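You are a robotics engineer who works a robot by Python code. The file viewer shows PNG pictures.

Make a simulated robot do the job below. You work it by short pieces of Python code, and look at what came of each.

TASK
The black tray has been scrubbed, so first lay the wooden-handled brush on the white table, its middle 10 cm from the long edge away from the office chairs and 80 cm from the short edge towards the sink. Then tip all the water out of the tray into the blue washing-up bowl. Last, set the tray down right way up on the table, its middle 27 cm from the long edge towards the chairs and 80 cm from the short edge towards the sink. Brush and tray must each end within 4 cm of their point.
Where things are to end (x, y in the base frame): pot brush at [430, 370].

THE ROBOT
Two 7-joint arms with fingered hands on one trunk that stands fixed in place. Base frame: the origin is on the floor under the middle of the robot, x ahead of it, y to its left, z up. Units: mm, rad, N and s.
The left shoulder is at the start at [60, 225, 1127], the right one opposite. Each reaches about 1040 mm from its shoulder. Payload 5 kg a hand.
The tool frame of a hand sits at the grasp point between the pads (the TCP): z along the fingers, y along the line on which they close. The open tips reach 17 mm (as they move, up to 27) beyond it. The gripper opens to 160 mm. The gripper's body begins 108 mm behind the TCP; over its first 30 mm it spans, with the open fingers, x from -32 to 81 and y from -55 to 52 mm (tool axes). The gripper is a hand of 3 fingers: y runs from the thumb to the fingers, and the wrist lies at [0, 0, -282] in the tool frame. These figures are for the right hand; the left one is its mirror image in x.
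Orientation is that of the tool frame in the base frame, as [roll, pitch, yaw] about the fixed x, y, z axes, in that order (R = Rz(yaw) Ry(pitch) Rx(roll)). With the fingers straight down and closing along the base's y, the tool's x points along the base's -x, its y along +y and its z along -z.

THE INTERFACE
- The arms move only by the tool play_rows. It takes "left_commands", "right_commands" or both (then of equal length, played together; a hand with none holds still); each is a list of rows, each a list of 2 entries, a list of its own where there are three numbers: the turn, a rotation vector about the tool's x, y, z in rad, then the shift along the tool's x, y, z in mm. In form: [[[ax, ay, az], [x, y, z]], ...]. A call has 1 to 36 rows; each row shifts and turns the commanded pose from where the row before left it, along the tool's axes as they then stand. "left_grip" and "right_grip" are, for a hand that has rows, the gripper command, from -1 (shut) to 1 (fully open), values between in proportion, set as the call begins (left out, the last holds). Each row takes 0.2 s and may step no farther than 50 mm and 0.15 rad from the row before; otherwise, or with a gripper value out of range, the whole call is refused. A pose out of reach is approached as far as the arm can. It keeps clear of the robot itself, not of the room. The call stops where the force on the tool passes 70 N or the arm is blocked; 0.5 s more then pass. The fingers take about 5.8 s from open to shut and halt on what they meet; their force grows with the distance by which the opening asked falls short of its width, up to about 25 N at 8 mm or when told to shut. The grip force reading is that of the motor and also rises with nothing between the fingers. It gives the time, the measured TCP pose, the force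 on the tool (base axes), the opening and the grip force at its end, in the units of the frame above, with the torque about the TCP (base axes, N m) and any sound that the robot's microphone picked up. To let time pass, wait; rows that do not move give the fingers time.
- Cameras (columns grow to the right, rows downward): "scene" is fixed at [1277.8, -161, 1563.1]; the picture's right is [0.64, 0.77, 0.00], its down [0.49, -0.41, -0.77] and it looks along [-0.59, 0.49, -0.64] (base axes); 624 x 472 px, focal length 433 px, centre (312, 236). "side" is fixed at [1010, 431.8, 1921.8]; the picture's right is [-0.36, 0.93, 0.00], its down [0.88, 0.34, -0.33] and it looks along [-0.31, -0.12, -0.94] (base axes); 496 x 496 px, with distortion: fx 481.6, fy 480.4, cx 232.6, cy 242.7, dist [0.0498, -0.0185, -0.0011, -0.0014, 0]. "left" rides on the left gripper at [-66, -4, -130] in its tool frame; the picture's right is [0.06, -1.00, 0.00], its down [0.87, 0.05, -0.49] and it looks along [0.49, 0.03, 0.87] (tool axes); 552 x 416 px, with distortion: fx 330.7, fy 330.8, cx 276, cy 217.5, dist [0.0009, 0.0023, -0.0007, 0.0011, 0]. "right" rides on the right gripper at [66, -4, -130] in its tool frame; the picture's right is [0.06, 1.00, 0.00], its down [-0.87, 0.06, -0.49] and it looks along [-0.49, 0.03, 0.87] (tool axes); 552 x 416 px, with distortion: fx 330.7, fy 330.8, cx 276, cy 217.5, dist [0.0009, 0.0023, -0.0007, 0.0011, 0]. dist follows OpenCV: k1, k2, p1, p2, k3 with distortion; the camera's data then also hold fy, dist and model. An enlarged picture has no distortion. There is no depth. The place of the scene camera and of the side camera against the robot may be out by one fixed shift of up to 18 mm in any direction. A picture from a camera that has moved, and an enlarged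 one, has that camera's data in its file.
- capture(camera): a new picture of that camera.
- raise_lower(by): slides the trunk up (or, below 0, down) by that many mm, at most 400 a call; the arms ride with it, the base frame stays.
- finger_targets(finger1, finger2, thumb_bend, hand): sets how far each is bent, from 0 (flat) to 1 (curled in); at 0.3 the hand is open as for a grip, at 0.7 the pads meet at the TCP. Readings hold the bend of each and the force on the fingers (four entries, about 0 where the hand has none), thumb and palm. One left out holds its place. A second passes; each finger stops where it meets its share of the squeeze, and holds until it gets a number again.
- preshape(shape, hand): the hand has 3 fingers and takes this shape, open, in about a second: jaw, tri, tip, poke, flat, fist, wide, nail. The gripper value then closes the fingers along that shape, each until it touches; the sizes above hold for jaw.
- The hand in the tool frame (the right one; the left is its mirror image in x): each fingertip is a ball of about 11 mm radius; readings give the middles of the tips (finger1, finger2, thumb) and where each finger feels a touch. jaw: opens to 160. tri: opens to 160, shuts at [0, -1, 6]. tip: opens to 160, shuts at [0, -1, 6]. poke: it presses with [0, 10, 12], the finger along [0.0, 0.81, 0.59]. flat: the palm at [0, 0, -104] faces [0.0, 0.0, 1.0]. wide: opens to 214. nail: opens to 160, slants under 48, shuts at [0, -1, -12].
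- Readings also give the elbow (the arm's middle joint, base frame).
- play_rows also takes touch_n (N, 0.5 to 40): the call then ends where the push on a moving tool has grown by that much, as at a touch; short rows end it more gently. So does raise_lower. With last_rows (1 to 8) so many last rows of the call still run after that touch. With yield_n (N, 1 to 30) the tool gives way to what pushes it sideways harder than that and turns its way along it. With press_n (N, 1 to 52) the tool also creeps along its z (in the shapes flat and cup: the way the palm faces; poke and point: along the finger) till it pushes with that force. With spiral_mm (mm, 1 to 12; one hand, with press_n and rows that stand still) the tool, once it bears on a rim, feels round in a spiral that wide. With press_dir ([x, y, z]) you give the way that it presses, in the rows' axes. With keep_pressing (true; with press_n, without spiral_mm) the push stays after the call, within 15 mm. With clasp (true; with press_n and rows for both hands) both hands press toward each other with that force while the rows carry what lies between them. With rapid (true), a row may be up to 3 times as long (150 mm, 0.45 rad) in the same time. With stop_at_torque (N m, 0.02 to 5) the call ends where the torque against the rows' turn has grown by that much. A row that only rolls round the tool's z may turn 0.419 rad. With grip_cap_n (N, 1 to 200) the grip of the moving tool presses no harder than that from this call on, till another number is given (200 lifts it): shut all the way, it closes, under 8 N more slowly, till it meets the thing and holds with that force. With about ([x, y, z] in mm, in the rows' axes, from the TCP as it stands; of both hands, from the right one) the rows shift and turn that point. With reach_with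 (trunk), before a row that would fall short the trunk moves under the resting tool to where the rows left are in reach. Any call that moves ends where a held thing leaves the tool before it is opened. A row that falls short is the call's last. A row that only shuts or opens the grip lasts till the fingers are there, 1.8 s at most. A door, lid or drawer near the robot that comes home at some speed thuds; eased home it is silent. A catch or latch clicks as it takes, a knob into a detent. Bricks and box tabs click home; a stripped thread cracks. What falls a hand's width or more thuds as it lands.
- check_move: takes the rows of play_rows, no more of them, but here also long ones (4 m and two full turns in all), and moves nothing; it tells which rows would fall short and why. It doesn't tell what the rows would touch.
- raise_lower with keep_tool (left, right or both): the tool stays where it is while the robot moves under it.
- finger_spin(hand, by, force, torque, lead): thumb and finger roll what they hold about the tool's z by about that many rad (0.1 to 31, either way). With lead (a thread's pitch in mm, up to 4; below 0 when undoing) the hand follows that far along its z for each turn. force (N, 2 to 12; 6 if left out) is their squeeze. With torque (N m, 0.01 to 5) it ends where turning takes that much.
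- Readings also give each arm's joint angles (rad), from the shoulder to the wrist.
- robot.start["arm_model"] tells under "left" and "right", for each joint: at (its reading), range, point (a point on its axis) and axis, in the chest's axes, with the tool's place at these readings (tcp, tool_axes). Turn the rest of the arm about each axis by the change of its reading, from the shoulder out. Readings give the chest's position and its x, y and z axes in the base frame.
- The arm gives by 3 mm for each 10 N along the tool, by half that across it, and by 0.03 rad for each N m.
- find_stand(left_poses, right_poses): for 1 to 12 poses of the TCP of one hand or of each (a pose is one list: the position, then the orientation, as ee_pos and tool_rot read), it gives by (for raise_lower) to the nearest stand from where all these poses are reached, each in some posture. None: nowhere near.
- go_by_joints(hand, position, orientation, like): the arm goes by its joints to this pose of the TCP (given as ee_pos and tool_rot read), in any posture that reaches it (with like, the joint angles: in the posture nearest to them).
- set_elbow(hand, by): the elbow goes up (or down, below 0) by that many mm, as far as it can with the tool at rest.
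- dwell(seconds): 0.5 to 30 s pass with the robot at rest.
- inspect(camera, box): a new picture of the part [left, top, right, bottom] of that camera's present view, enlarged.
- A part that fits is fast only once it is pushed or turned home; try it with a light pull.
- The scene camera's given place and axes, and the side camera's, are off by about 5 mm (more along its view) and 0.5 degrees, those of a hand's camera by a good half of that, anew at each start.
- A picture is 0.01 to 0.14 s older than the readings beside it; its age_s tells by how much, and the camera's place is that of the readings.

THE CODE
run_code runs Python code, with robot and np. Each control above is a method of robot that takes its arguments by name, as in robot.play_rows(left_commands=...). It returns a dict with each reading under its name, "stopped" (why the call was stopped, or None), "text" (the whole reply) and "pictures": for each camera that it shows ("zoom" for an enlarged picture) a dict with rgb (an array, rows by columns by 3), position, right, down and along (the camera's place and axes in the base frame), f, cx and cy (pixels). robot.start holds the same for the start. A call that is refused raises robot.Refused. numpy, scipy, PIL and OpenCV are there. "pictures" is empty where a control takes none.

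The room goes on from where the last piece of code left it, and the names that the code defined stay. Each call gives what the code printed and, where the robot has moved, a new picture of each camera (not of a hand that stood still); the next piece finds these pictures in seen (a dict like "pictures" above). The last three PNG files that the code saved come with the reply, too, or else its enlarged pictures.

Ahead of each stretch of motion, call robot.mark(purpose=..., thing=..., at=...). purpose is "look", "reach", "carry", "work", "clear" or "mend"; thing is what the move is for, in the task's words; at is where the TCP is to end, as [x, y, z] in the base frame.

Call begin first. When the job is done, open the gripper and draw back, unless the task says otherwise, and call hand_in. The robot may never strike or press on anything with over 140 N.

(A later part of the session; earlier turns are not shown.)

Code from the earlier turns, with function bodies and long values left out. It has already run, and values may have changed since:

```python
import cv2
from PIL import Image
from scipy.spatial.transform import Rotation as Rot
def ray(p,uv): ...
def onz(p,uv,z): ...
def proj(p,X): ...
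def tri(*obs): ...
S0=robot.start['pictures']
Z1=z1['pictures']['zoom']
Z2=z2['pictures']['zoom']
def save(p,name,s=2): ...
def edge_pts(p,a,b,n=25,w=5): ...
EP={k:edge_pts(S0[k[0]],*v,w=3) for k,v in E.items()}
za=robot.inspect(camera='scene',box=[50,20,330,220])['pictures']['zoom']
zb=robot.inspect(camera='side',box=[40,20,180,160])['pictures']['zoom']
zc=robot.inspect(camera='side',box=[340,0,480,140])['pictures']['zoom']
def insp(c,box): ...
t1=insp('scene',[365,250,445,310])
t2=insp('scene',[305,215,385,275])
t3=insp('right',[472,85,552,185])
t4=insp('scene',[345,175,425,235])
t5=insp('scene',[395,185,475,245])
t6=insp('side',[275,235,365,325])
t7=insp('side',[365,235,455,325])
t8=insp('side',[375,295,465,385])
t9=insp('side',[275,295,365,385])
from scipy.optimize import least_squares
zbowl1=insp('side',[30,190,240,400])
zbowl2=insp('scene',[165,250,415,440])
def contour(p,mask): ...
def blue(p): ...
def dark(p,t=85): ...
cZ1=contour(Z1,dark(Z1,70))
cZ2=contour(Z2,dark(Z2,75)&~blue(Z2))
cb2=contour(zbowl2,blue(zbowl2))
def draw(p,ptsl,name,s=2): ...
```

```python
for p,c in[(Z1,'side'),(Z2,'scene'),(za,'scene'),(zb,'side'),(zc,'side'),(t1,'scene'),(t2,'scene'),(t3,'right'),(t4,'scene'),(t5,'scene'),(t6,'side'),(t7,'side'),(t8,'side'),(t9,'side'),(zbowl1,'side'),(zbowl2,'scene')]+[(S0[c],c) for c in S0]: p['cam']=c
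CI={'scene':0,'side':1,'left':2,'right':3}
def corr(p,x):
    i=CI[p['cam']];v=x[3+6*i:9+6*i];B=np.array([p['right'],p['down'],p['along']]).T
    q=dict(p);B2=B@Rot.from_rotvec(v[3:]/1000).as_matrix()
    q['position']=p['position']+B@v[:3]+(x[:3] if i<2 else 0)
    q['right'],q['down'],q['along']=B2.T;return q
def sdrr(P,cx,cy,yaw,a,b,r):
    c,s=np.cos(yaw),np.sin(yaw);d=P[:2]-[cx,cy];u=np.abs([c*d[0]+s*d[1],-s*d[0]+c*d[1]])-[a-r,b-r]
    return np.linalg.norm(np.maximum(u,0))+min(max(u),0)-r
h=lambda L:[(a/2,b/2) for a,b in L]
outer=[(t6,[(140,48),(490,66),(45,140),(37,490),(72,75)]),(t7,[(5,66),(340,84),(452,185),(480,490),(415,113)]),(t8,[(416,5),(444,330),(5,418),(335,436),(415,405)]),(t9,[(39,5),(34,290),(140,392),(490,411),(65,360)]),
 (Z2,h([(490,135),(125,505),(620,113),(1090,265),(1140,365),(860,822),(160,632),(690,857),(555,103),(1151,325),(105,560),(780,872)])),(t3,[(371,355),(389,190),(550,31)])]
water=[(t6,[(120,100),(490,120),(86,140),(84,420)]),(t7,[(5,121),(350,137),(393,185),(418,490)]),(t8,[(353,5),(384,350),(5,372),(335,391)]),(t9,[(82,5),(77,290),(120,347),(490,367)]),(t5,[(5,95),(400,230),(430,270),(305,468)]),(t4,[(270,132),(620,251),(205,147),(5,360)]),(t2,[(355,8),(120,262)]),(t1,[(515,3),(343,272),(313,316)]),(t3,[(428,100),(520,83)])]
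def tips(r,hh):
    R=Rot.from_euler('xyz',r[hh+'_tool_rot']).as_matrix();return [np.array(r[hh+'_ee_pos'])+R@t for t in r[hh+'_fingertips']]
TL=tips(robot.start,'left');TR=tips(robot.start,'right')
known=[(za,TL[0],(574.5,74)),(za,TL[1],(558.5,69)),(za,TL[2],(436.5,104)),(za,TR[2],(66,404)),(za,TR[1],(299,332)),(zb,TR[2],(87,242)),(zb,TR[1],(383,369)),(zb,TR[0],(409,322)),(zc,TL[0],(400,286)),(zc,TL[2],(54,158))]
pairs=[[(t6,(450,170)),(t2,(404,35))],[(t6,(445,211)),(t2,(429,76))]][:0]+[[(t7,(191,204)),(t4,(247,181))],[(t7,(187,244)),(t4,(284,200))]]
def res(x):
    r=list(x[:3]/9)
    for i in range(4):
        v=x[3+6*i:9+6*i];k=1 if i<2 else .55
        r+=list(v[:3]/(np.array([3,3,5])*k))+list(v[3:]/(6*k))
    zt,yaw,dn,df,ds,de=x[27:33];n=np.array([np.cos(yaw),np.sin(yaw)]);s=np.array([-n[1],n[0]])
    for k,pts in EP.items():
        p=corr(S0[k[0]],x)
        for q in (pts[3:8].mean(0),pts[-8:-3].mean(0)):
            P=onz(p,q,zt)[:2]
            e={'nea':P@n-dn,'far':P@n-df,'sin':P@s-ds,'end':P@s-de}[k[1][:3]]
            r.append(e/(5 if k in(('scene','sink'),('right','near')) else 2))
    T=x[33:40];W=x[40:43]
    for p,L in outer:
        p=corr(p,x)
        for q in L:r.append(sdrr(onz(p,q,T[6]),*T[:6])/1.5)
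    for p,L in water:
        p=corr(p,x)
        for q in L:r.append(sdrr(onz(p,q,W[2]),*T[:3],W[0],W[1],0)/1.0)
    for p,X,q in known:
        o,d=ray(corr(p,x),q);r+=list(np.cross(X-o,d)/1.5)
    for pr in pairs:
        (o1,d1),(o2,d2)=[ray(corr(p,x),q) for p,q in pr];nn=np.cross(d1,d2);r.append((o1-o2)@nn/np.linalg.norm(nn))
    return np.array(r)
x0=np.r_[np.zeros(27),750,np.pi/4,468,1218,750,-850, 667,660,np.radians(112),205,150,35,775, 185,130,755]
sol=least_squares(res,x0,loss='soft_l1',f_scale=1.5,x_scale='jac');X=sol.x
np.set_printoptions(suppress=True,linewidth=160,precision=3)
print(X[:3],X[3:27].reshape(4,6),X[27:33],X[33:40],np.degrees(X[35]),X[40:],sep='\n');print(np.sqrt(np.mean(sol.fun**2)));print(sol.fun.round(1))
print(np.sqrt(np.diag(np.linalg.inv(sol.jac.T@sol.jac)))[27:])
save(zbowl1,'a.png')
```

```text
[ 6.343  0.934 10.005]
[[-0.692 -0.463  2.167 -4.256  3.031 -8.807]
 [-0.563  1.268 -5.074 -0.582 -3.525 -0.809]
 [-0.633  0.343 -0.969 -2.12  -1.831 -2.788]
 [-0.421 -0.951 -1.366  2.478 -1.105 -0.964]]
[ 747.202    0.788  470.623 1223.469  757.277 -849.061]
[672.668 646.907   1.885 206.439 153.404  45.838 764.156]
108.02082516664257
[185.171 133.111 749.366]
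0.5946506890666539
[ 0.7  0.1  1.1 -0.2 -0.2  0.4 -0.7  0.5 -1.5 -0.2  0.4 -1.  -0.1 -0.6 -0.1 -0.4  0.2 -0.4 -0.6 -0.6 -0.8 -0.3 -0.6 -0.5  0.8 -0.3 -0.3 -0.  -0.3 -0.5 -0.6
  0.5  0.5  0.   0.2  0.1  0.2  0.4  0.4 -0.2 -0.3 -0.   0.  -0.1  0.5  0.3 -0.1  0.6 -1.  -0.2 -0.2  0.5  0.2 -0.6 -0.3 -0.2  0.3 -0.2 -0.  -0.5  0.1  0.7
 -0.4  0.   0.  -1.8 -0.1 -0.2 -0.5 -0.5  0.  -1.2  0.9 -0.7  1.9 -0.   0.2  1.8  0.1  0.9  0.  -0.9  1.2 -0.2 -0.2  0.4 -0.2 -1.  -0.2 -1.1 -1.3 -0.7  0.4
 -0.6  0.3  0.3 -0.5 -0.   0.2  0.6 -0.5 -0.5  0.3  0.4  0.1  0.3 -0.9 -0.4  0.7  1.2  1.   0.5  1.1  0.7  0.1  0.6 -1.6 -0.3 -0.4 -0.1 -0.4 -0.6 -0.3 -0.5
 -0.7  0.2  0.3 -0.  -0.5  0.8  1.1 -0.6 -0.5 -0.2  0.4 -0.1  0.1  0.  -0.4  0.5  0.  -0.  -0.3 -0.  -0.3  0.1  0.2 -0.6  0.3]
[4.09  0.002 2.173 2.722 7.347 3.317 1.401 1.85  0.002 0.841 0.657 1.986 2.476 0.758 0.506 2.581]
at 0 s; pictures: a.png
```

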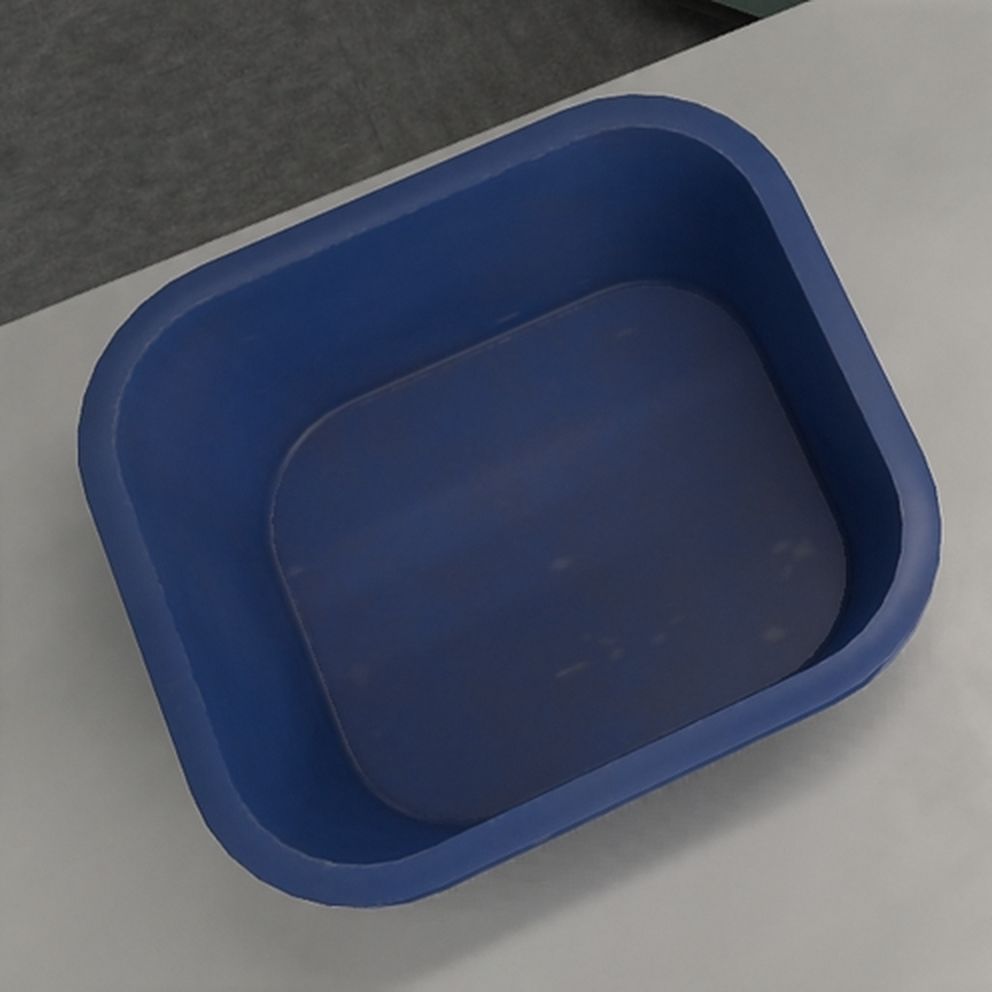

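```python
C=lambda p:corr(p,X)
binner=[(zbowl2,h([(490,86),(830,103),(990,220),(1002,640),(820,805),(350,771),(194,630),(315,190),(380,113),(940,135),(960,750),(240,730)])),
(zbowl1,h([(570,140),(230,290),(113,440),(135,530),(215,750),(350,864),(430,846),(820,660),(900,530),(885,465),(765,210),(640,126)])),
(S0['right'],h([(690,377),(500,522),(460,580),(490,632),(600,708),(660,727),(880,622),(750,348),(830,378),(885,440)]))]
def rb(b,data):
    return [sdrr(onz(C(p),q,b[6]),*b[:6]) for p,L in data for q in L]
sb=least_squares(rb,[830,130,2.3,170,140,60,900],args=(binner,));B=sb.x;print(B,np.degrees(B[2]),sb.fun.round(1))
bfloor=[(zbowl2,h([(560,345),(780,355),(908,480),(908,770),(392,450),(325,760),(440,375),(870,392)])),(zbowl1,h([(590,292),(340,405),(270,520),(345,750),(750,340),(835,520),(660,280),(400,808)])),(S0['right'],h([(530,522),(600,582),(650,592),(800,502),(832,445),(790,380)]))]
sf=least_squares(rb,[830,130,2.3,150,120,60,750],args=(bfloor,));print(sf.x,sf.fun.round(1))
print('spot',tri((C(zbowl1),(387.5,317)),(C(zbowl2),(427.5,228))),tri((C(zbowl1),(280,282)),(C(zbowl2),(329,304))))
print('end',tri((C(t6),(187,130)),(C(t2),(195,222))))
print('ferrule',tri((C(t6),(446,190.5)),(C(t2),(415,56))))
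print('tab',[tri(*[(C(p),q) for p,q in pr]) for pr in pairs])
for q in[(197,108),(188,151),(451,170),(443,211)]: print(onz(C(t6),q,762))
# rectified views of the tray
T=X[33:40];cT=T[:2].copy();uL=np.array([np.cos(T[2]),np.sin(T[2]),0]);uW=np.array([np.sin(T[2]),-np.cos(T[2]),0])
def tray2w(l,w,z): return np.r_[cT,z]+l*uL+w*uW
def w2tray(P): d=np.array(P)-np.r_[cT,0];return np.array([d@uL,d@uW,P[2]])
for nm,(l,w) in dict(near=(0,-145),left=(197,0),right=(-197,0),far=(0,145)).items():
    print(nm,tray2w(l,w,760),[proj(C(S0[c]),tray2w(l,w,760)) for c in('scene','side')])
```

```text
[859.385 144.772   2.383 163.281 142.022  67.996 897.796] 136.51877539416867 [-1.7 -1.   0.4 -0.   0.  -0.8  0.8  0.7 -0.2  1.8  1.4  0.9  2.2  0.6  0.8  1.7  1.6 -0.2 -0.4 -0.9 -1.6 -1.2 -0.3  1.1 -3.7 -1.6 -1.3  1.4 -3.5 -3.   1.8
  0.8  0.5  3.2]
[859.693 143.355   2.389 138.64  118.682  66.11  752.017] [-2.1 -0.8 -0.3 -0.4 -1.  -1.  -0.4  0.5  1.4  1.1 -2.2 -0.1 -0.6 -1.   0.9 -1.1  0.5  2.1  0.8 -0.3  1.2  2.9]
spot (array([862.7, 269.8, 748.9]), [0.1, 0.1]) (array([869.3, 150.3, 752. ]), [0.6, 0.6])
end (array([603.7, 478.4, 756.5]), [0.3, 0.3])
ferrule (array([593.9, 597.9, 768.8]), [0.6, 0.6])
tab [(array([574.9, 691.9, 803.8]), [0.3, 0.3]), (array([592.6, 694.9, 803. ]), [0.1, 0.1])]
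[594.026 479.358 762.   ]
[615.426 481.944 762.   ]
[580.644 597.983 762.   ]
[600.859 600.049 762.   ]
near [534.781 602.05  760.   ] [array([345.398, 214.278]), array([363.315, 250.65 ])]
left [611.723 834.243 760.   ] [array([413.983, 198.112]), array([447.07 , 310.715])]
right [733.612 459.571 760.   ] [array([357.194, 270.252]), array([285.391, 302.031])]
far [810.555 691.765 760.   ] [array([435.579, 248.451]), array([368.085, 366.83 ])]
at 0 s; pictures: none, as the robot has not moved
```

```python
AM=robot.start['arm_model']
def fk(hh,q,chest=np.array([0.6,1.0,1126.3]),full=False):
    m=AM[hh];R=np.eye(3);t=np.zeros(3);P=[];A=[]
    for i in range(7):
        p=np.array(m['point'][i]);a=np.array(m['axis'][i]);a=a/np.linalg.norm(a)
        P.append(R@p+t+chest);A.append(R@a)
        Ri=cv2.Rodrigues(a*(q[i]-m['at'][i]))[0];t=t+R@(p-Ri@p);R=R@Ri
    pos=R@np.array(m['tcp'])+t+chest;Rt=R@np.array(m['tool_axes']).T
    return (pos,Rt,np.array(P),np.array(A)) if full else (pos,Rt)
def ik(hh,pos,R,q0,dz=0,it=80):
    ch=np.array([0.6,1.0,1126.3+dz]);q=np.array(q0,float);lo,hi=np.array(AM[hh]['range']).T
    for _ in range(it):
        p,Rt,P,A=fk(hh,q,ch,True)
        e=np.r_[(pos-p)/300,Rot.from_matrix(R@Rt.T).as_rotvec()]
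        if np.linalg.norm(e)<1e-3:break
        J=np.vstack([np.cross(A,p-P).T/300,A.T])
        dq=J.T@np.linalg.solve(J@J.T+0.003*np.eye(6),e)
        bl=((q<=lo+.021)&(dq<0))|((q>=hi-.021)&(dq>0))
        if bl.any():
            J[:,bl]=0;dq=J.T@np.linalg.solve(J@J.T+0.003*np.eye(6),e)
        dq*=min(1,.3/np.abs(dq).max());q=np.clip(q+dq,lo+.02,hi-.02)
    return q,np.linalg.norm(e)
for hh in AM:
    P=np.array(AM[hh]['point'])
    for e in(0.04,.2,.3,.4,.5,.7,1.0,2.5):
        q=list(AM[hh]['at']);q[3]=e;_,_,PP,_=fk(hh,q,full=True);print(hh,e,np.linalg.norm(PP[5]-PP[1]).round(1),end='; ')
    print()
def Rgrip(nang,lean):
    n=np.array([np.cos(np.radians(nang)),np.sin(np.radians(nang)),0]);l=np.radians(lean)
    z=-n*np.sin(l)-np.array([0,0,np.cos(l)]);y=n*np.cos(l)-np.array([0,0,np.sin(l)])
    return np.array([np.cross(y,z),y,z]).T
eul=lambda R:Rot.from_matrix(R).as_euler('xyz')
for nm,p,R in[('brush185',[594,582,770],Rgrip(185,0)),('brush5',[594,582,770],Rgrip(5,0)),('place185',[430,365,770],Rgrip(185,0)),('place225',[430,365,770],Rgrip(225,0)),('rim',tray2w(0,-140,762),Rgrip(198,30)),('rimL',tray2w(140,-140,762),Rgrip(198,30))]:
    print(nm,ik('left',np.array(p),R,AM['left']['at']),robot.find_stand(left_poses=[list(map(float,p))+list(eul(R))])['text'])
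h1=insp('scene',[60,100,200,210]);h2=insp('side',[340,0,420,60])
```

```text
left 0.04 756.5; left 0.2 759.1; left 0.3 758.3; left 0.4 755.5; left 0.5 750.9; left 0.7 736.2; left 1.0 700.3; left 2.5 315.3; 
right 0.04 756.3; right 0.2 758.9; right 0.3 758.1; right 0.4 755.4; right 0.5 750.8; right 0.7 736.1; right 1.0 700.2; right 2.5 315.4; 
brush185 (array([ 0.549,  0.88 , -0.079,  1.315, -0.566,  0.904,  2.613]), np.float64(3.153887805479054e-05)) by: 0.0
brush5 (array([ 0.652,  0.88 ,  0.101,  1.316, -0.766,  0.947, -0.426]), np.float64(0.0003324269091062533)) by: 0.0
place185 (array([-0.011,  0.679, -0.491,  2.238, -0.21 ,  0.183,  2.979]), np.float64(1.2076725670725546e-05)) by: 0.0
place225 (array([-0.147,  0.736, -0.661,  2.238,  0.507,  0.212,  2.979]), np.float64(7.806324841208624e-05)) by: 0.0
rim (array([ 0.995,  0.698,  0.253,  1.931,  0.524, -0.233,  2.072]), np.float64(0.0002774841422890865)) by: 0.0
rimL (array([1.118, 0.728, 0.156, 1.655, 0.758, 0.134, 1.534]), np.float64(8.555078609828154e-05)) by: 0.0
at 0 s; pictures: scene, side, 024_zoom.png, 025_zoom.png
```

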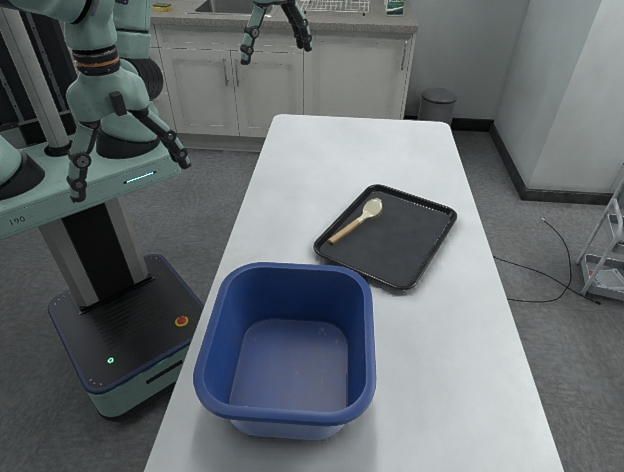

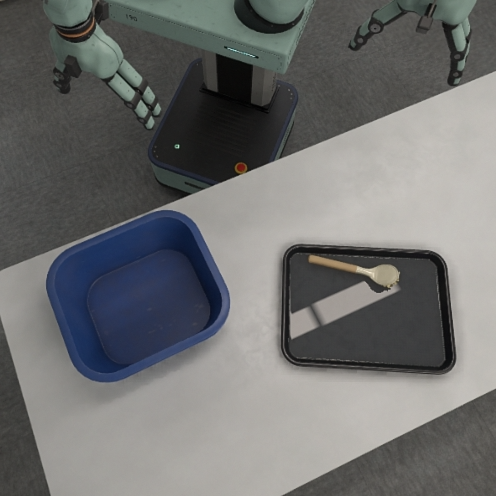

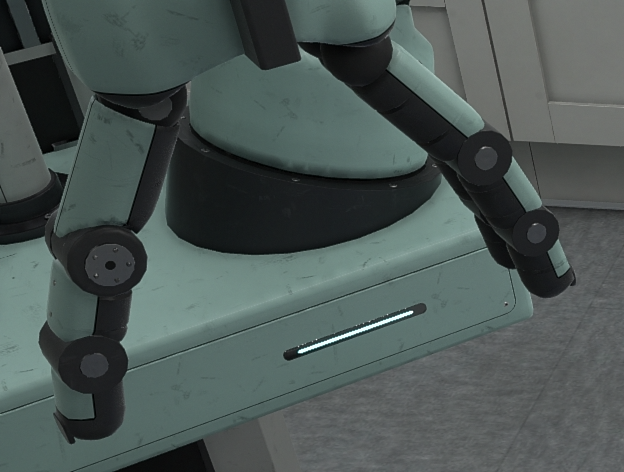

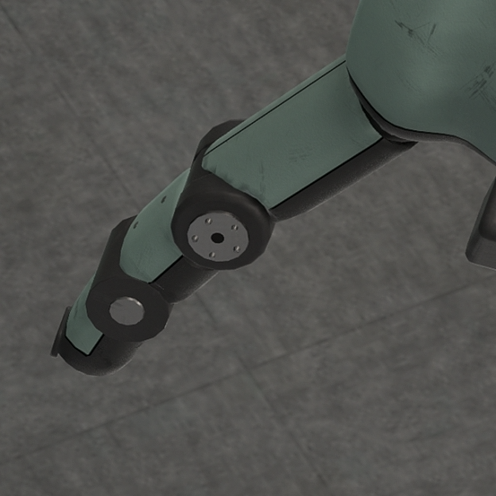

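```python
from scipy.spatial.transform import Slerp
from scipy.interpolate import CubicSpline
last=robot.start
def pose(hh,r=None):
    r=r or last;return np.array(r[hh+'_ee_pos'],float),Rot.from_euler('xyz',r[hh+'_tool_rot']).as_matrix()
def rows_from(poses):
    out=[]
    for (p0,R0),(p1,R1) in zip(poses[:-1],poses[1:]):
        out.append([Rot.from_matrix(R0.T@R1).as_rotvec().tolist(),(R0.T@(p1-p0)).tolist()])
    return out
def prof(n,ramp=.3):
    t=(np.arange(n)+.5)/n;v=np.clip(np.minimum(t,1-t)/ramp,0,1);v=np.sin(v*np.pi/2)**1.3;return np.r_[0,np.cumsum(v)/v.sum()]
def bez(P,s):
    P=[np.array(p,float) for p in P]
    while len(P)>1:P=[a+(b-a)*s for a,b in zip(P[:-1],P[1:])]
    return P[0]
def path(p0,R0,p1,R1,n,via=()):
    P=[p0,*via,p1];ss=np.linspace(0,1,200);pts=np.array([bez(P,s) for s in ss]);L=np.r_[0,np.cumsum(np.linalg.norm(np.diff(pts,axis=0),axis=1)+1e-9)];L/=L[-1]
    rv=Rot.from_matrix(R0.T@R1).as_rotvec()
    return [(bez(P,np.interp(s,L,ss)),R0@Rot.from_rotvec(rv*s).as_matrix()) for s in prof(n)]
def show(r,hs=('left',)):
    print('t',r['time_s'],'stopped',r['stopped'],'chest',r['chest position'])
    for hh in hs:
        print(hh,{k[len(hh)+1:]:v for k,v in r.items() if k.startswith(hh+'_')})
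    ex={k:v for k,v in r.items() if not k.startswith(('left_','right_')) and k not in('text','pictures','time_s','stopped','chest position','chest axes','trunk travel left (down, up)')}
    if ex:print(ex)
def play(**k):
    global last
    last=robot.play_rows(**k)
    for c,p in last['pictures'].items():p['cam']=c
    return last
def move(hh,p1,R1,n,via=(),**k):
    return play(**{hh+'_commands':rows_from(path(*pose(hh),np.array(p1,float),R1,n,via))},**k)
gv=lambda mm: mm/80-1
Rb=Rgrip(5,0);pb=np.array([595.5,580,865.])
rows=rows_from(path(*pose('left'),pb,Rb,18,via=[(590,578,1100)]))
print(robot.check_move(left_commands=rows)['text'])
robot.mark(purpose='reach',thing='wooden-handled brush',at=[595.5,580,770])
r=play(left_commands=rows,left_grip=gv(42));show(r)
```

```text
every row is in reach
left fingertips at the last pose, as now bent (base frame): [[688.0, 572.0, 859.0], [686.0, 602.0, 859.0], [505.0, 571.0, 860.0]]
t 4.1 stopped None chest [0.7, 1.1, 1126.7]
left {'ee_pos': [595.7, 578.0, 865.6], 'tool_rot': [-3.141, 0.001, 1.657], 'force': [0.2, -0.3, 0.1], 'wrist_torque': [-0.01, 0.0, -0.01], 'finger_gap': 43.0, 'grip_force': 0.0, 'shape': 'jaw', 'bend': [0.6, 0.6, 0.59], 'finger forces': [0.1, 0.1, 0.0, 0.0, 0.1, 0.0], 'fingertips': [[-14.6, 30.2, 6.1], [14.8, 32.3, 6.3], [0.5, -32.9, 4.6]], 'joint angles': [0.672, 0.742, 0.213, 1.332, -0.857, 1.138, -0.459], 'elbow': [300.3, 488.8, 1320.1]}
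{"left joints allow a turn about the tool's z of": [2.618, -5.236]}
at 4 s; pictures: scene, left, side
```

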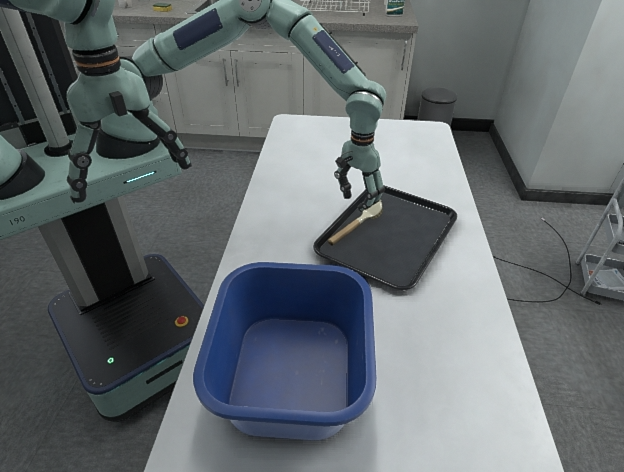

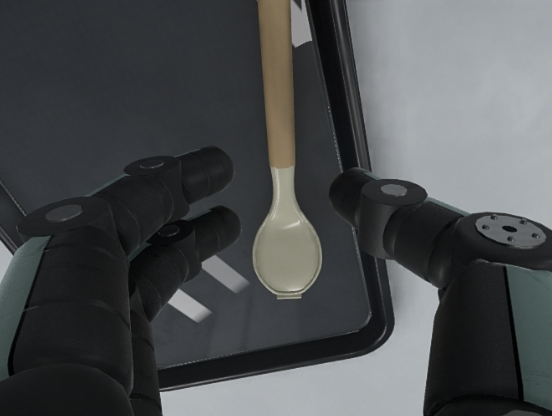

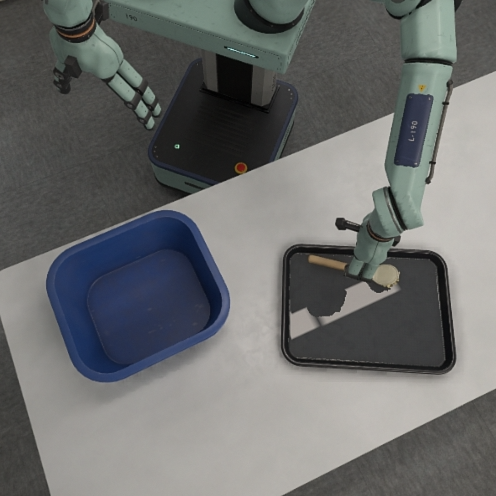

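```python
def insp(c,box):
    p=robot.inspect(camera=c,box=box)['pictures']['zoom'];p['cam']=c;return p
r_hover=last;L1=last['pictures']['left']
l1=insp('left',[200,0,440,180]);l2=insp('left',[230,230,420,373]);l3=insp('scene',[320,160,410,228])
```

```text
Traceback (most recent call last):
  File "code12", line 4, in <module>
    r_hover=last;L1=last['pictures']['left']
                    ~~~~~~~~~~~~~~~~^^^^^^^^
KeyError: 'left'
at 4 s; pictures: none, as the robot has not moved
```

```python
l4=insp('left',[280,0,372,70]);l5=insp('left',[150,330,270,416]);l6=insp('side',[330,225,410,305])
for p in(l3,l6):print([proj(C(p),t).round(0) for t in tips(last,'left')])
def bright(p,name,g=.5,s=2):
    a=(255*(p['rgb']/255.)**g).astype(np.uint8);im=Image.fromarray(a);im.resize((im.width*s,im.height*s),Image.LANCZOS).save(name)
bright(l4,'a.png');bright(l5,'b.png');bright(l6,'c.png',.7)
```

```text
Traceback (most recent call last):
  File "code13", line 3, in <module>
    for p in(l3,l6):print([proj(C(p),t).round(0) for t in tips(last,'left')])
             ^^
NameError: name 'l3' is not defined
at 4 s; pictures: 030_zoom.png, 031_zoom.png, 032_zoom.png
```

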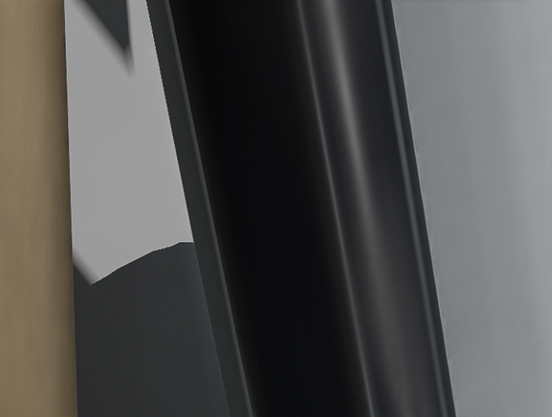

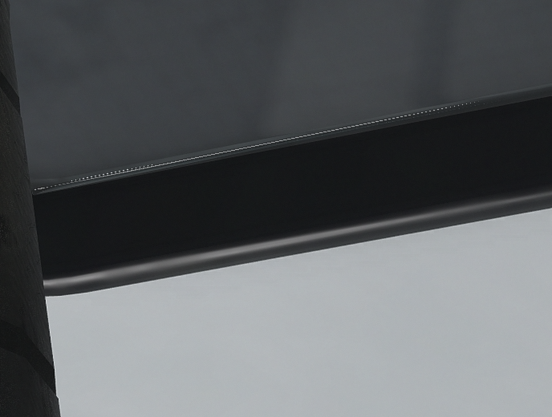

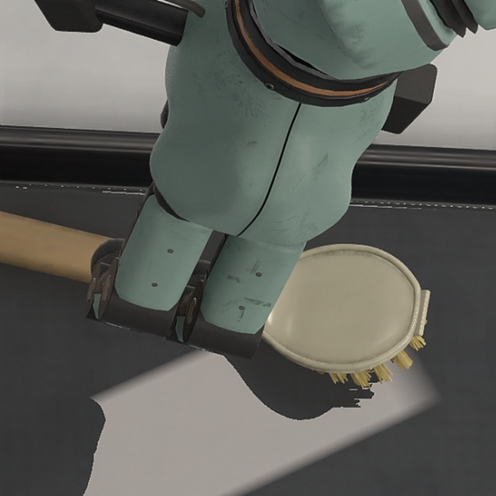

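```python
def cap(c):
    p=robot.capture(camera=c)['pictures'][c];p['cam']=c;return p
L1=cap('left')
l1=insp('left',[200,0,440,180]);l2=insp('left',[230,230,420,373]);l3=insp('scene',[320,160,410,228])
print([proj(C(l3),t).round(0) for t in tips(last,'left')],[proj(C(L1),t).round(1) for t in tips(last,'left')])
def bright(p,name,g=.5,s=2):
    a=(255*(p['rgb']/255.)**g).astype(np.uint8);im=Image.fromarray(a);im.resize((im.width*s,im.height*s),Image.LANCZOS).save(name)
bright(l1,'a.png',.6);bright(l2,'b.png',.6);bright(l3,'c.png',.7)
```

```text
[array([282., 323.]), array([333., 295.]), array([190., 239.])] [array([208.5, 170.7]), array([214.1, 227.5]), array([351.1, 195.1])]
at 4 s; pictures: a.png, b.png, c.png
```

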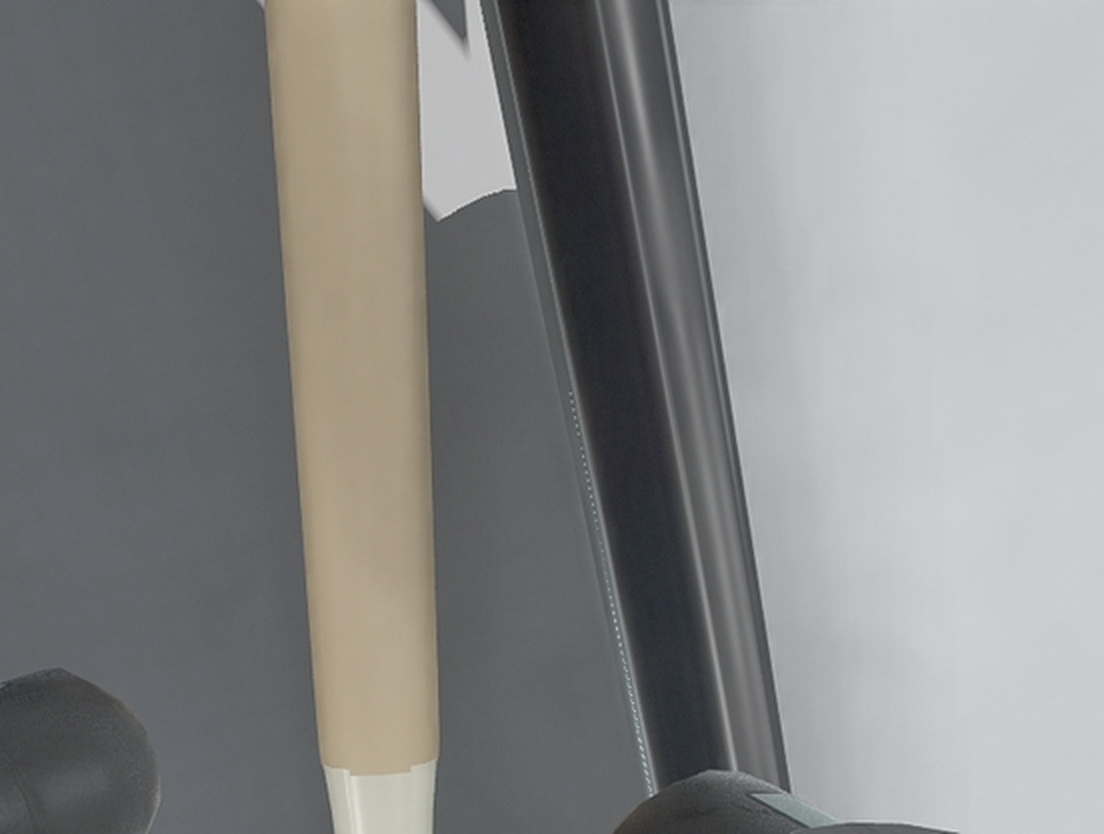

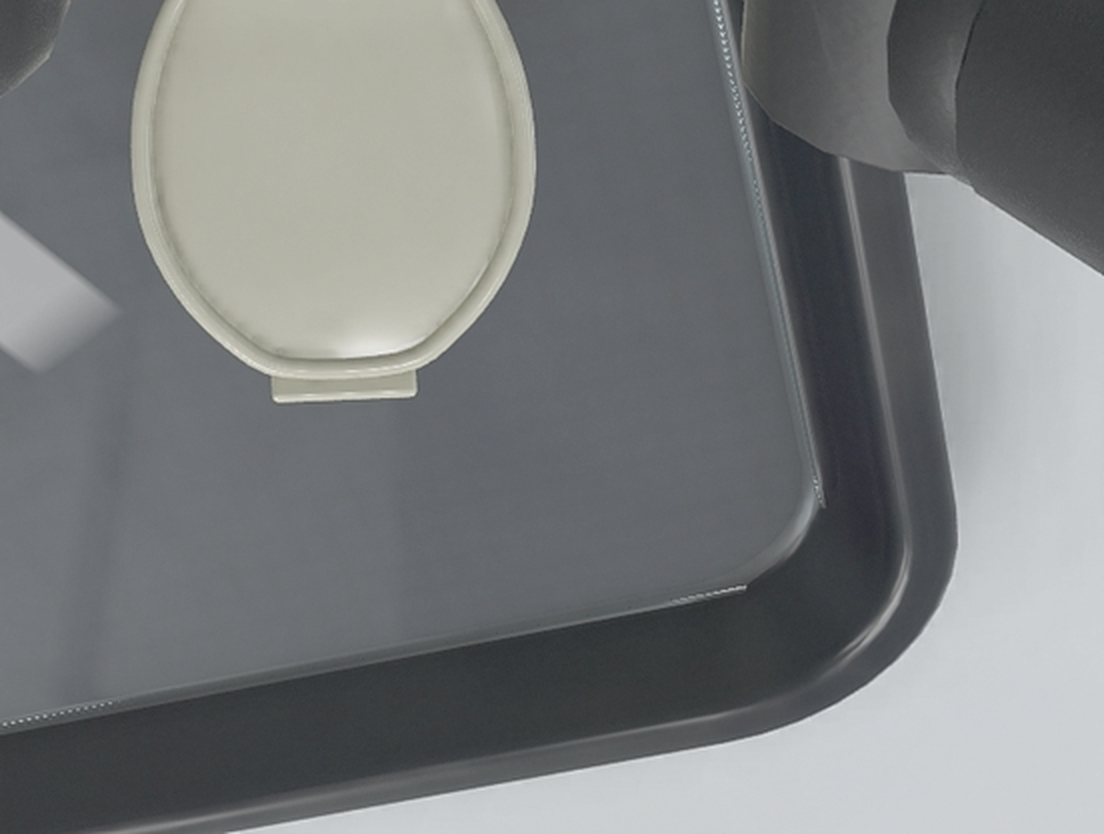

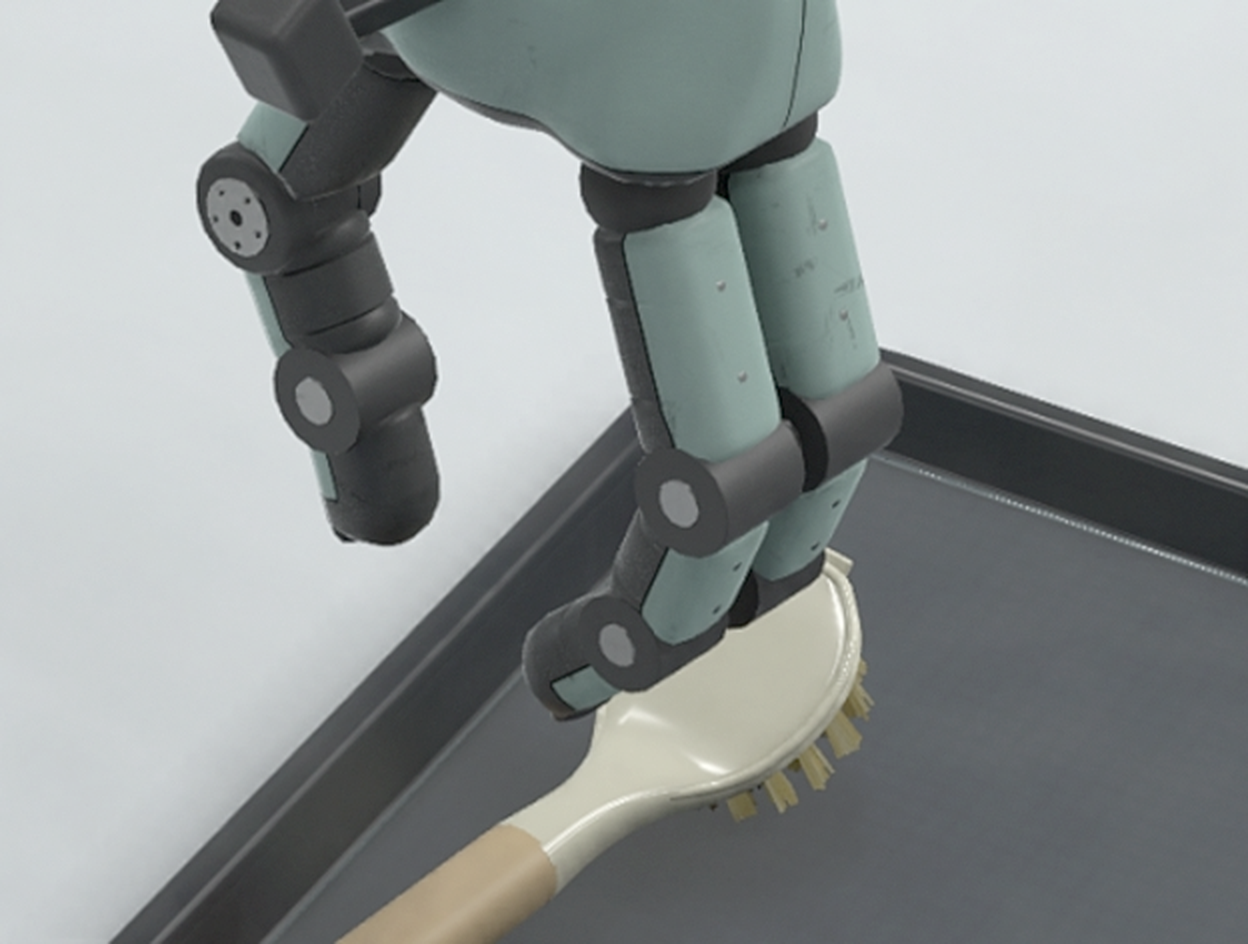

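```python
outer+=[(l1,h([(669,2),(790,780)])),(l2,h([(906,178),(957,520),(760,736),(240,830),(900,670)]))]
water+=[(l1,h([(497,2),(650,790)])),(l2,h([(720,5),(823,500),(740,589),(5,725)])),(l5,[(40,189),(470,103)])]
TH=tips(r_hover,'left')
known+=[(l3,TH[0],(287,331)),(l3,TH[2],(192.5,245))]
pairs+=[[(l2,(207.5,198.5)),(t4,(247,181))],[(l2,(137,201)),(t4,(284,200))],[(l2,(207.5,198.5)),(t7,(191,204))],[(l2,(137,201)),(t7,(187,244))],
 [(l2,(411.5,252)),(t7,(356,137))],[(l2,(372.5,294)),(t7,(392,178))]]
sol=least_squares(res,X,loss='soft_l1',f_scale=1.5,x_scale='jac');X=sol.x
print(X[:3],X[3:27].reshape(4,6),X[27:33],X[33:40],np.degrees(X[35]),X[40:],sep='\n');print(np.sqrt(np.mean(sol.fun**2)));print(sol.fun.round(1))
T=X[33:40];cT=T[:2].copy();uL=np.array([np.cos(T[2]),np.sin(T[2]),0]);uW=np.array([np.sin(T[2]),-np.cos(T[2]),0])
print('end',tri((C(t6),(187,130)),(C(t2),(195,222))))
print('ferrule',tri((C(t6),(446,190.5)),(C(t2),(415,56)),(C(l1),(190,380))))
print('tab',tri((C(t7),(191,204)),(C(t4),(247,181)),(C(l2),(207.5,198.5))),tri((C(t7),(187,244)),(C(t4),(284,200)),(C(l2),(137,201))))
for q,z in[((266,2),759),((416,2),759),((321,760),769),((438,760),769)]: print(onz(C(l1),h([q])[0],z))
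for nm,q,z in[('floor',(481,2),746),('water',(497,2),X[42]),('rim in',(598,2),768),('rim in',(735,760),768),('out',(669,2),765),('out',(790,780),765)]: print(nm,w2tray(onz(C(l1),h([q])[0],z)))
# left short edge section: rays from three cameras
for nm,p,qs in[('hand',l5,[(300,135),(300,232),(300,252)]),('scene',t5,[(200,163),(215,115),(220,102)]),('side',t8,[(369,180),(408,180),(430,180)])]:
    for q in qs: print(nm,q,[round(w2tray(onz(C(p),q,z))[0],1) for z in(745,750,760,765,770,775)])
```

```text
[5.752 0.63  8.13 ]
[[-1.302 -1.108  3.909 -2.4    3.505 -8.377]
 [-0.995  2.345 -5.168  1.348 -2.981 -1.043]
 [-0.393  1.044  0.218 -3.685 -3.059 -9.161]
 [-0.089 -0.827 -1.71   3.056 -0.32  -0.468]]
[ 748.861    0.788  470.427 1221.169  759.673 -846.885]
[671.966 645.673   1.884 205.911 152.798  45.143 766.782]
107.96588098931018
[184.555 132.679 751.776]
0.6600386883502766
[ 0.6  0.1  0.9 -0.4 -0.4  0.8 -0.4  0.6 -1.4 -0.3  0.8 -1.   0.2 -0.5 -0.2 -0.2  0.6  0.1 -1.1 -0.9 -2.8 -0.1 -0.5 -0.6  0.9 -0.1 -0.1  0.1 -0.3 -0.2 -1.
  0.3  0.2 -0.1 -0.1  0.1  0.2  0.3  0.5 -0.2 -0.2 -0.   0.1 -0.   0.4  0.3 -0.   0.2 -0.1 -0.1 -0.1  0.4  0.2 -0.7 -0.4 -0.4  0.4 -0.  -0.2 -0.7  0.   0.5
 -0.5  0.1  0.  -2.  -0.2 -0.3 -0.3 -0.4 -0.1 -1.   0.8 -0.8  1.6 -0.   0.4  2.   0.4  0.8 -0.2 -1.1  1.4 -0.1 -0.1  0.5  0.  -0.1 -0.2 -0.5  0.4  0.1  0.9
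 -0.3 -0.9 -0.1 -1.1 -1.2 -0.5  0.5 -0.6  0.3  0.4 -0.5 -0.2  0.2  0.5 -0.3 -0.5  0.6  0.5 -0.1  0.2 -0.6 -0.2  0.9  1.3  1.1  0.3  1.   0.7  0.1  0.7 -1.6
  0.7 -0.6 -0.2 -0.   0.9 -0.8 -0.2 -1.2 -0.1 -0.1  0.1 -0.2 -0.2 -0.  -0.3 -0.4  0.2  0.7  0.1 -1.1  0.9  1.3 -0.7 -0.4 -0.   0.2 -0.1  0.3 -0.1 -0.3  0.6
 -0.1 -0.3 -0.2  0.3 -0.5  0.2  0.4 -0.6 -1.2 -0.7 -0.4 -0.6 -0.2 -0.5  0.3  0.2 -0.   0.1 -0.6 -0.4  2.5]
end (array([603.2, 477.8, 758.8]), [0.3, 0.3])
ferrule (array([592.6, 597.4, 770.1]), [0.6, 0.8, 0.5])
tab (array([574.5, 690.7, 806.2]), [0.3, 0.3, 0.2]) (array([592.6, 693.3, 805.6]), [0.3, 0.3, 0.3])
[610.751 497.843 759.   ]
[591.201 497.258 759.   ]
[601.294 598.185 769.   ]
[582.895 597.602 769.   ]
floor [-114.435 -131.816  746.   ]
water [-113.594 -133.401  751.776]
rim in [-109.417 -144.072  768.   ]
rim in [  -4.834 -144.534  768.   ]
out [-106.966 -153.158  765.   ]
out [   2.315 -152.93   765.   ]
hand (300, 135) [np.float64(191.0), np.float64(185.2), np.float64(173.4), np.float64(167.5), np.float64(161.6), np.float64(155.8)]
hand (300, 232) [np.float64(227.2), np.float64(220.6), np.float64(207.4), np.float64(200.8), np.float64(194.2), np.float64(187.6)]
hand (300, 252) [np.float64(235.1), np.float64(228.4), np.float64(214.9), np.float64(208.1), np.float64(201.4), np.float64(194.6)]
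scene (200, 163) [np.float64(193.6), np.float64(186.7), np.float64(172.8), np.float64(165.8), np.float64(158.9), np.float64(151.9)]
scene (215, 115) [np.float64(229.6), np.float64(222.4), np.float64(208.1), np.float64(200.9), np.float64(193.7), np.float64(186.6)]
scene (220, 102) [np.float64(239.8), np.float64(232.5), np.float64(218.1), np.float64(210.8), np.float64(203.6), np.float64(196.4)]
side (369, 180) [np.float64(187.9), np.float64(185.8), np.float64(181.6), np.float64(179.5), np.float64(177.4), np.float64(175.3)]
side (408, 180) [np.float64(205.2), np.float64(203.1), np.float64(198.7), np.float64(196.6), np.float64(194.4), np.float64(192.2)]
side (430, 180) [np.float64(215.0), np.float64(212.8), np.float64(208.4), np.float64(206.2), np.float64(204.0), np.float64(201.8)]
at 4 s; pictures: none, as the robot has not moved
```

```python
robot.mark(purpose='reach',thing='wooden-handled brush',at=[595,577,772])
r=move('left',[595,577,772],Rb,8,left_grip=gv(35));show(r)
Z=[[0,0,0],[0,0,0]]
if r['stopped'] is None and np.linalg.norm(r['left_force'])<3:
    r=play(left_commands=[Z],left_grip=-1,grip_cap_n=15);show(r)
```

```text
t 6.2 stopped None chest [0.6, 1.0, 1126.7]
left {'ee_pos': [593.9, 577.9, 771.5], 'tool_rot': [-3.141, 0.001, 1.657], 'force': [0.1, 0.4, 1.9], 'wrist_torque': [-0.03, -0.02, 0.03], 'finger_gap': 35.4, 'grip_force': 0.0, 'shape': 'jaw', 'bend': [0.61, 0.61, 0.61], 'finger forces': [0.7, 0.7, 0.1, 0.0, 0.0, 0.0], 'fingertips': [[-15.1, 28.4, 5.9], [14.8, 28.2, 5.8], [0.0, -29.3, 4.8]], 'touch': [[-14.6, 26.3, 19.2], [15.8, 26.2, 18.8], None], 'joint angles': [0.691, 0.885, 0.178, 1.318, -0.852, 0.976, -0.384], 'elbow': [321.0, 497.3, 1266.7]}
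{"left joints allow a turn about the tool's z of": [2.793, -4.712]}
t 7.8 stopped None chest [0.6, 1.1, 1126.7]
left {'ee_pos': [593.8, 578.1, 771.0], 'tool_rot': [-3.141, 0.001, 1.657], 'force': [0.4, -0.1, -0.1], 'mean force': [-0.04, 0.04, 0.61], 'wrist_torque': [0.01, -0.01, 0.02], 'finger_gap': 16.1, 'grip_force': 14.9, 'shape': 'jaw', 'bend': [0.67, 0.67, 0.65], 'finger forces': [6.8, 6.5, 0.0, 0.0, 13.4, 0.1], 'fingertips': [[-15.0, 16.3, 6.4], [15.4, 15.6, 5.4], [-0.6, -20.0, 3.5]], 'touch': [[-15.1, 8.5, 5.7], [15.2, 9.0, 4.0], [0.0, -11.2, 4.0]], 'joint angles': [0.691, 0.885, 0.178, 1.316, -0.852, 0.976, -0.384], 'elbow': [322.0, 496.2, 1268.9]}
{"left joints allow a turn about the tool's z of": [2.793, -4.712]}
at 8 s; pictures: scene, left, side
```

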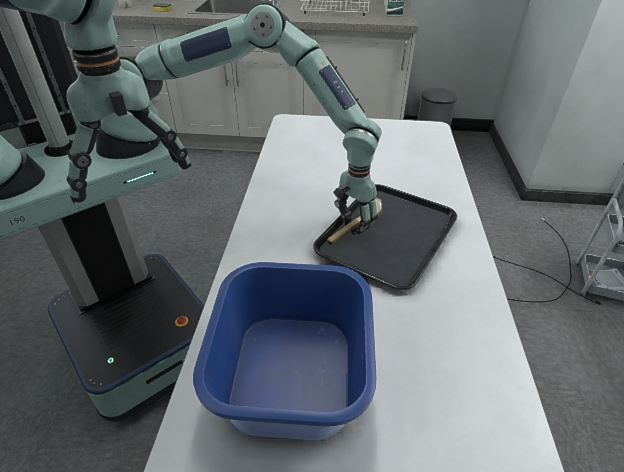

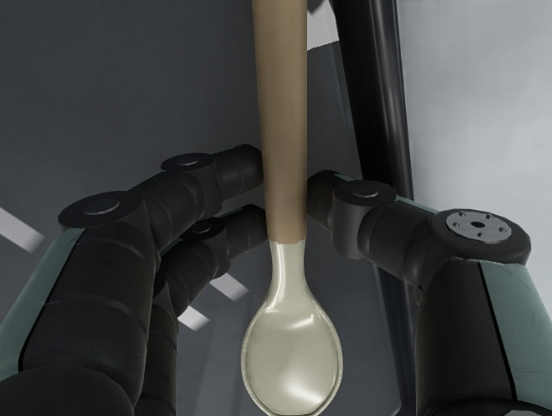

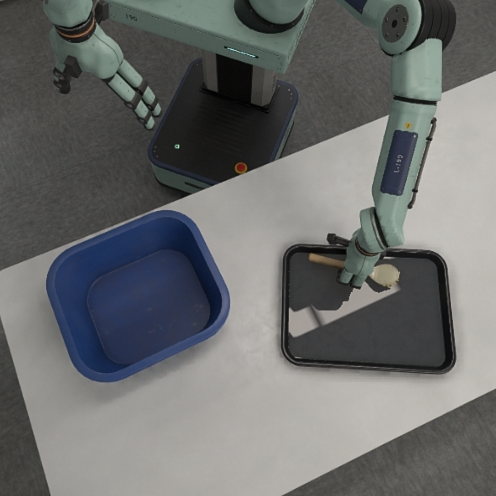

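```python
Rp=Rgrip(45,0);pp=np.array([438,364,782.])
p0,R0=pose('left')
rows=rows_from(path(p0,R0,pp,Rp,18,via=[p0+[0,0,130],pp+[0,0,110]]))
print(robot.check_move(left_commands=rows)['text'])
robot.mark(purpose='carry',thing='wooden-handled brush',at=[438,364,767])
r=play(left_commands=rows);show(r)
```

```text
every row is in reach
left fingertips at the last pose, as now bent (base frame): [[462.0, 365.0, 776.0], [441.0, 386.0, 776.0], [426.0, 350.0, 778.0]]
t 11.7 stopped None chest [0.6, 1.1, 1126.3]
left {'ee_pos': [438.9, 366.2, 780.9], 'tool_rot': [-3.138, -0.004, 2.359], 'force': [0.6, -0.6, -0.5], 'wrist_torque': [-0.03, 0.03, -0.02], 'finger_gap': 15.3, 'grip_force': 15.1, 'shape': 'jaw', 'bend': [0.67, 0.67, 0.65], 'finger forces': [6.8, 6.6, 0.0, 0.1, 13.3, 0.0], 'fingertips': [[-15.0, 16.3, 6.4], [15.4, 15.6, 5.4], [-0.6, -20.0, 3.5]], 'touch': [[-14.9, 8.2, 5.8], [15.3, 8.9, 2.5], [0.0, -10.2, 4.6]], 'joint angles': [0.264, 0.602, -0.141, 2.208, -0.976, 0.372, 1.159], 'elbow': [309.1, 398.7, 1389.5]}
{"left joints allow a turn about the tool's z of": [4.363, -4.014]}
at 12 s; pictures: scene, left, side
```

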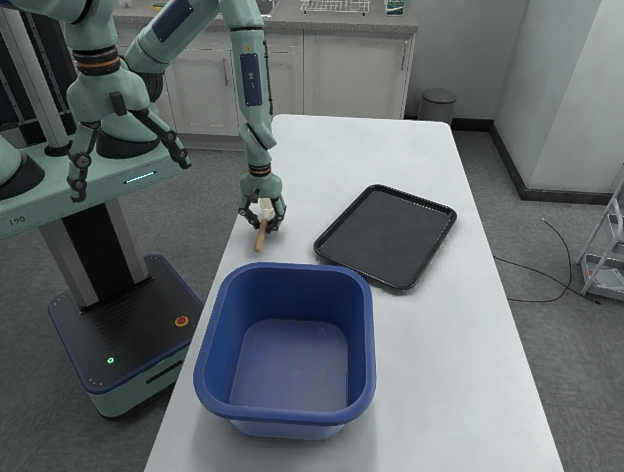

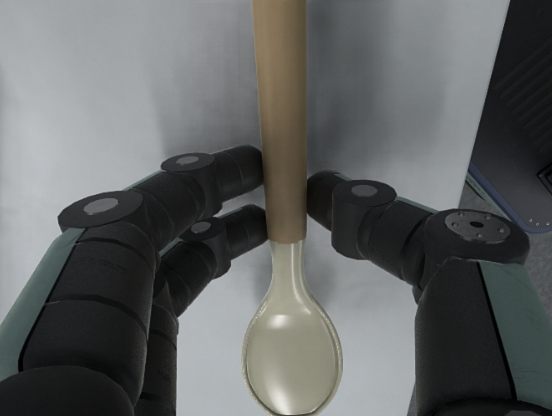

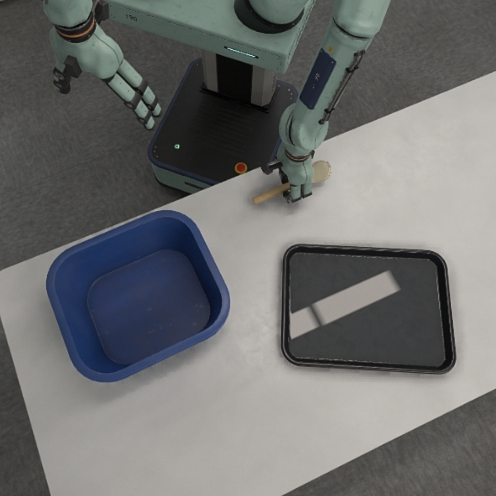

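```python
r=play(left_commands=[[[0,0,0],[0,0,d]] for d in[3,3,2.5,2,1.5,1.5,1.2,1.2,1.2,1.2,1.2,1.2]],touch_n=2);show(r)
```

```text
t 13.9 stopped stopped in row 8 (left hand): the force on the tool changed by as much as was asked; the commanded pose now lies on the row's line, as far along as the tool got chest [0.6, 1.0, 1126.2]
left {'ee_pos': [440.5, 364.5, 767.9], 'tool_rot': [-3.138, -0.004, 2.359], 'force': [-0.7, -0.8, 1.4], 'wrist_torque': [-0.02, -0.01, 0.03], 'finger_gap': 15.3, 'grip_force': 14.8, 'shape': 'jaw', 'bend': [0.67, 0.67, 0.65], 'finger forces': [7.4, 6.5, 0.0, 0.1, 14.2, 0.0], 'fingertips': [[-15.0, 16.3, 6.4], [15.4, 15.6, 5.4], [-0.6, -20.0, 3.5]], 'touch': [[-14.9, 7.6, 5.8], [15.2, 8.9, 3.7], [-0.1, -10.6, 5.3]], 'joint angles': [0.248, 0.641, -0.173, 2.201, -0.99, 0.33, 1.197], 'elbow': [321.4, 395.7, 1386.1]}
{"left joints allow a turn about the tool's z of": [4.363, -4.014], 'stopped in row 8 (left hand)': "the force on the tool changed by as much as was asked; the commanded pose now lies on the row's line, as far along as the tool got"}
at 14 s; pictures: scene, left, side
```

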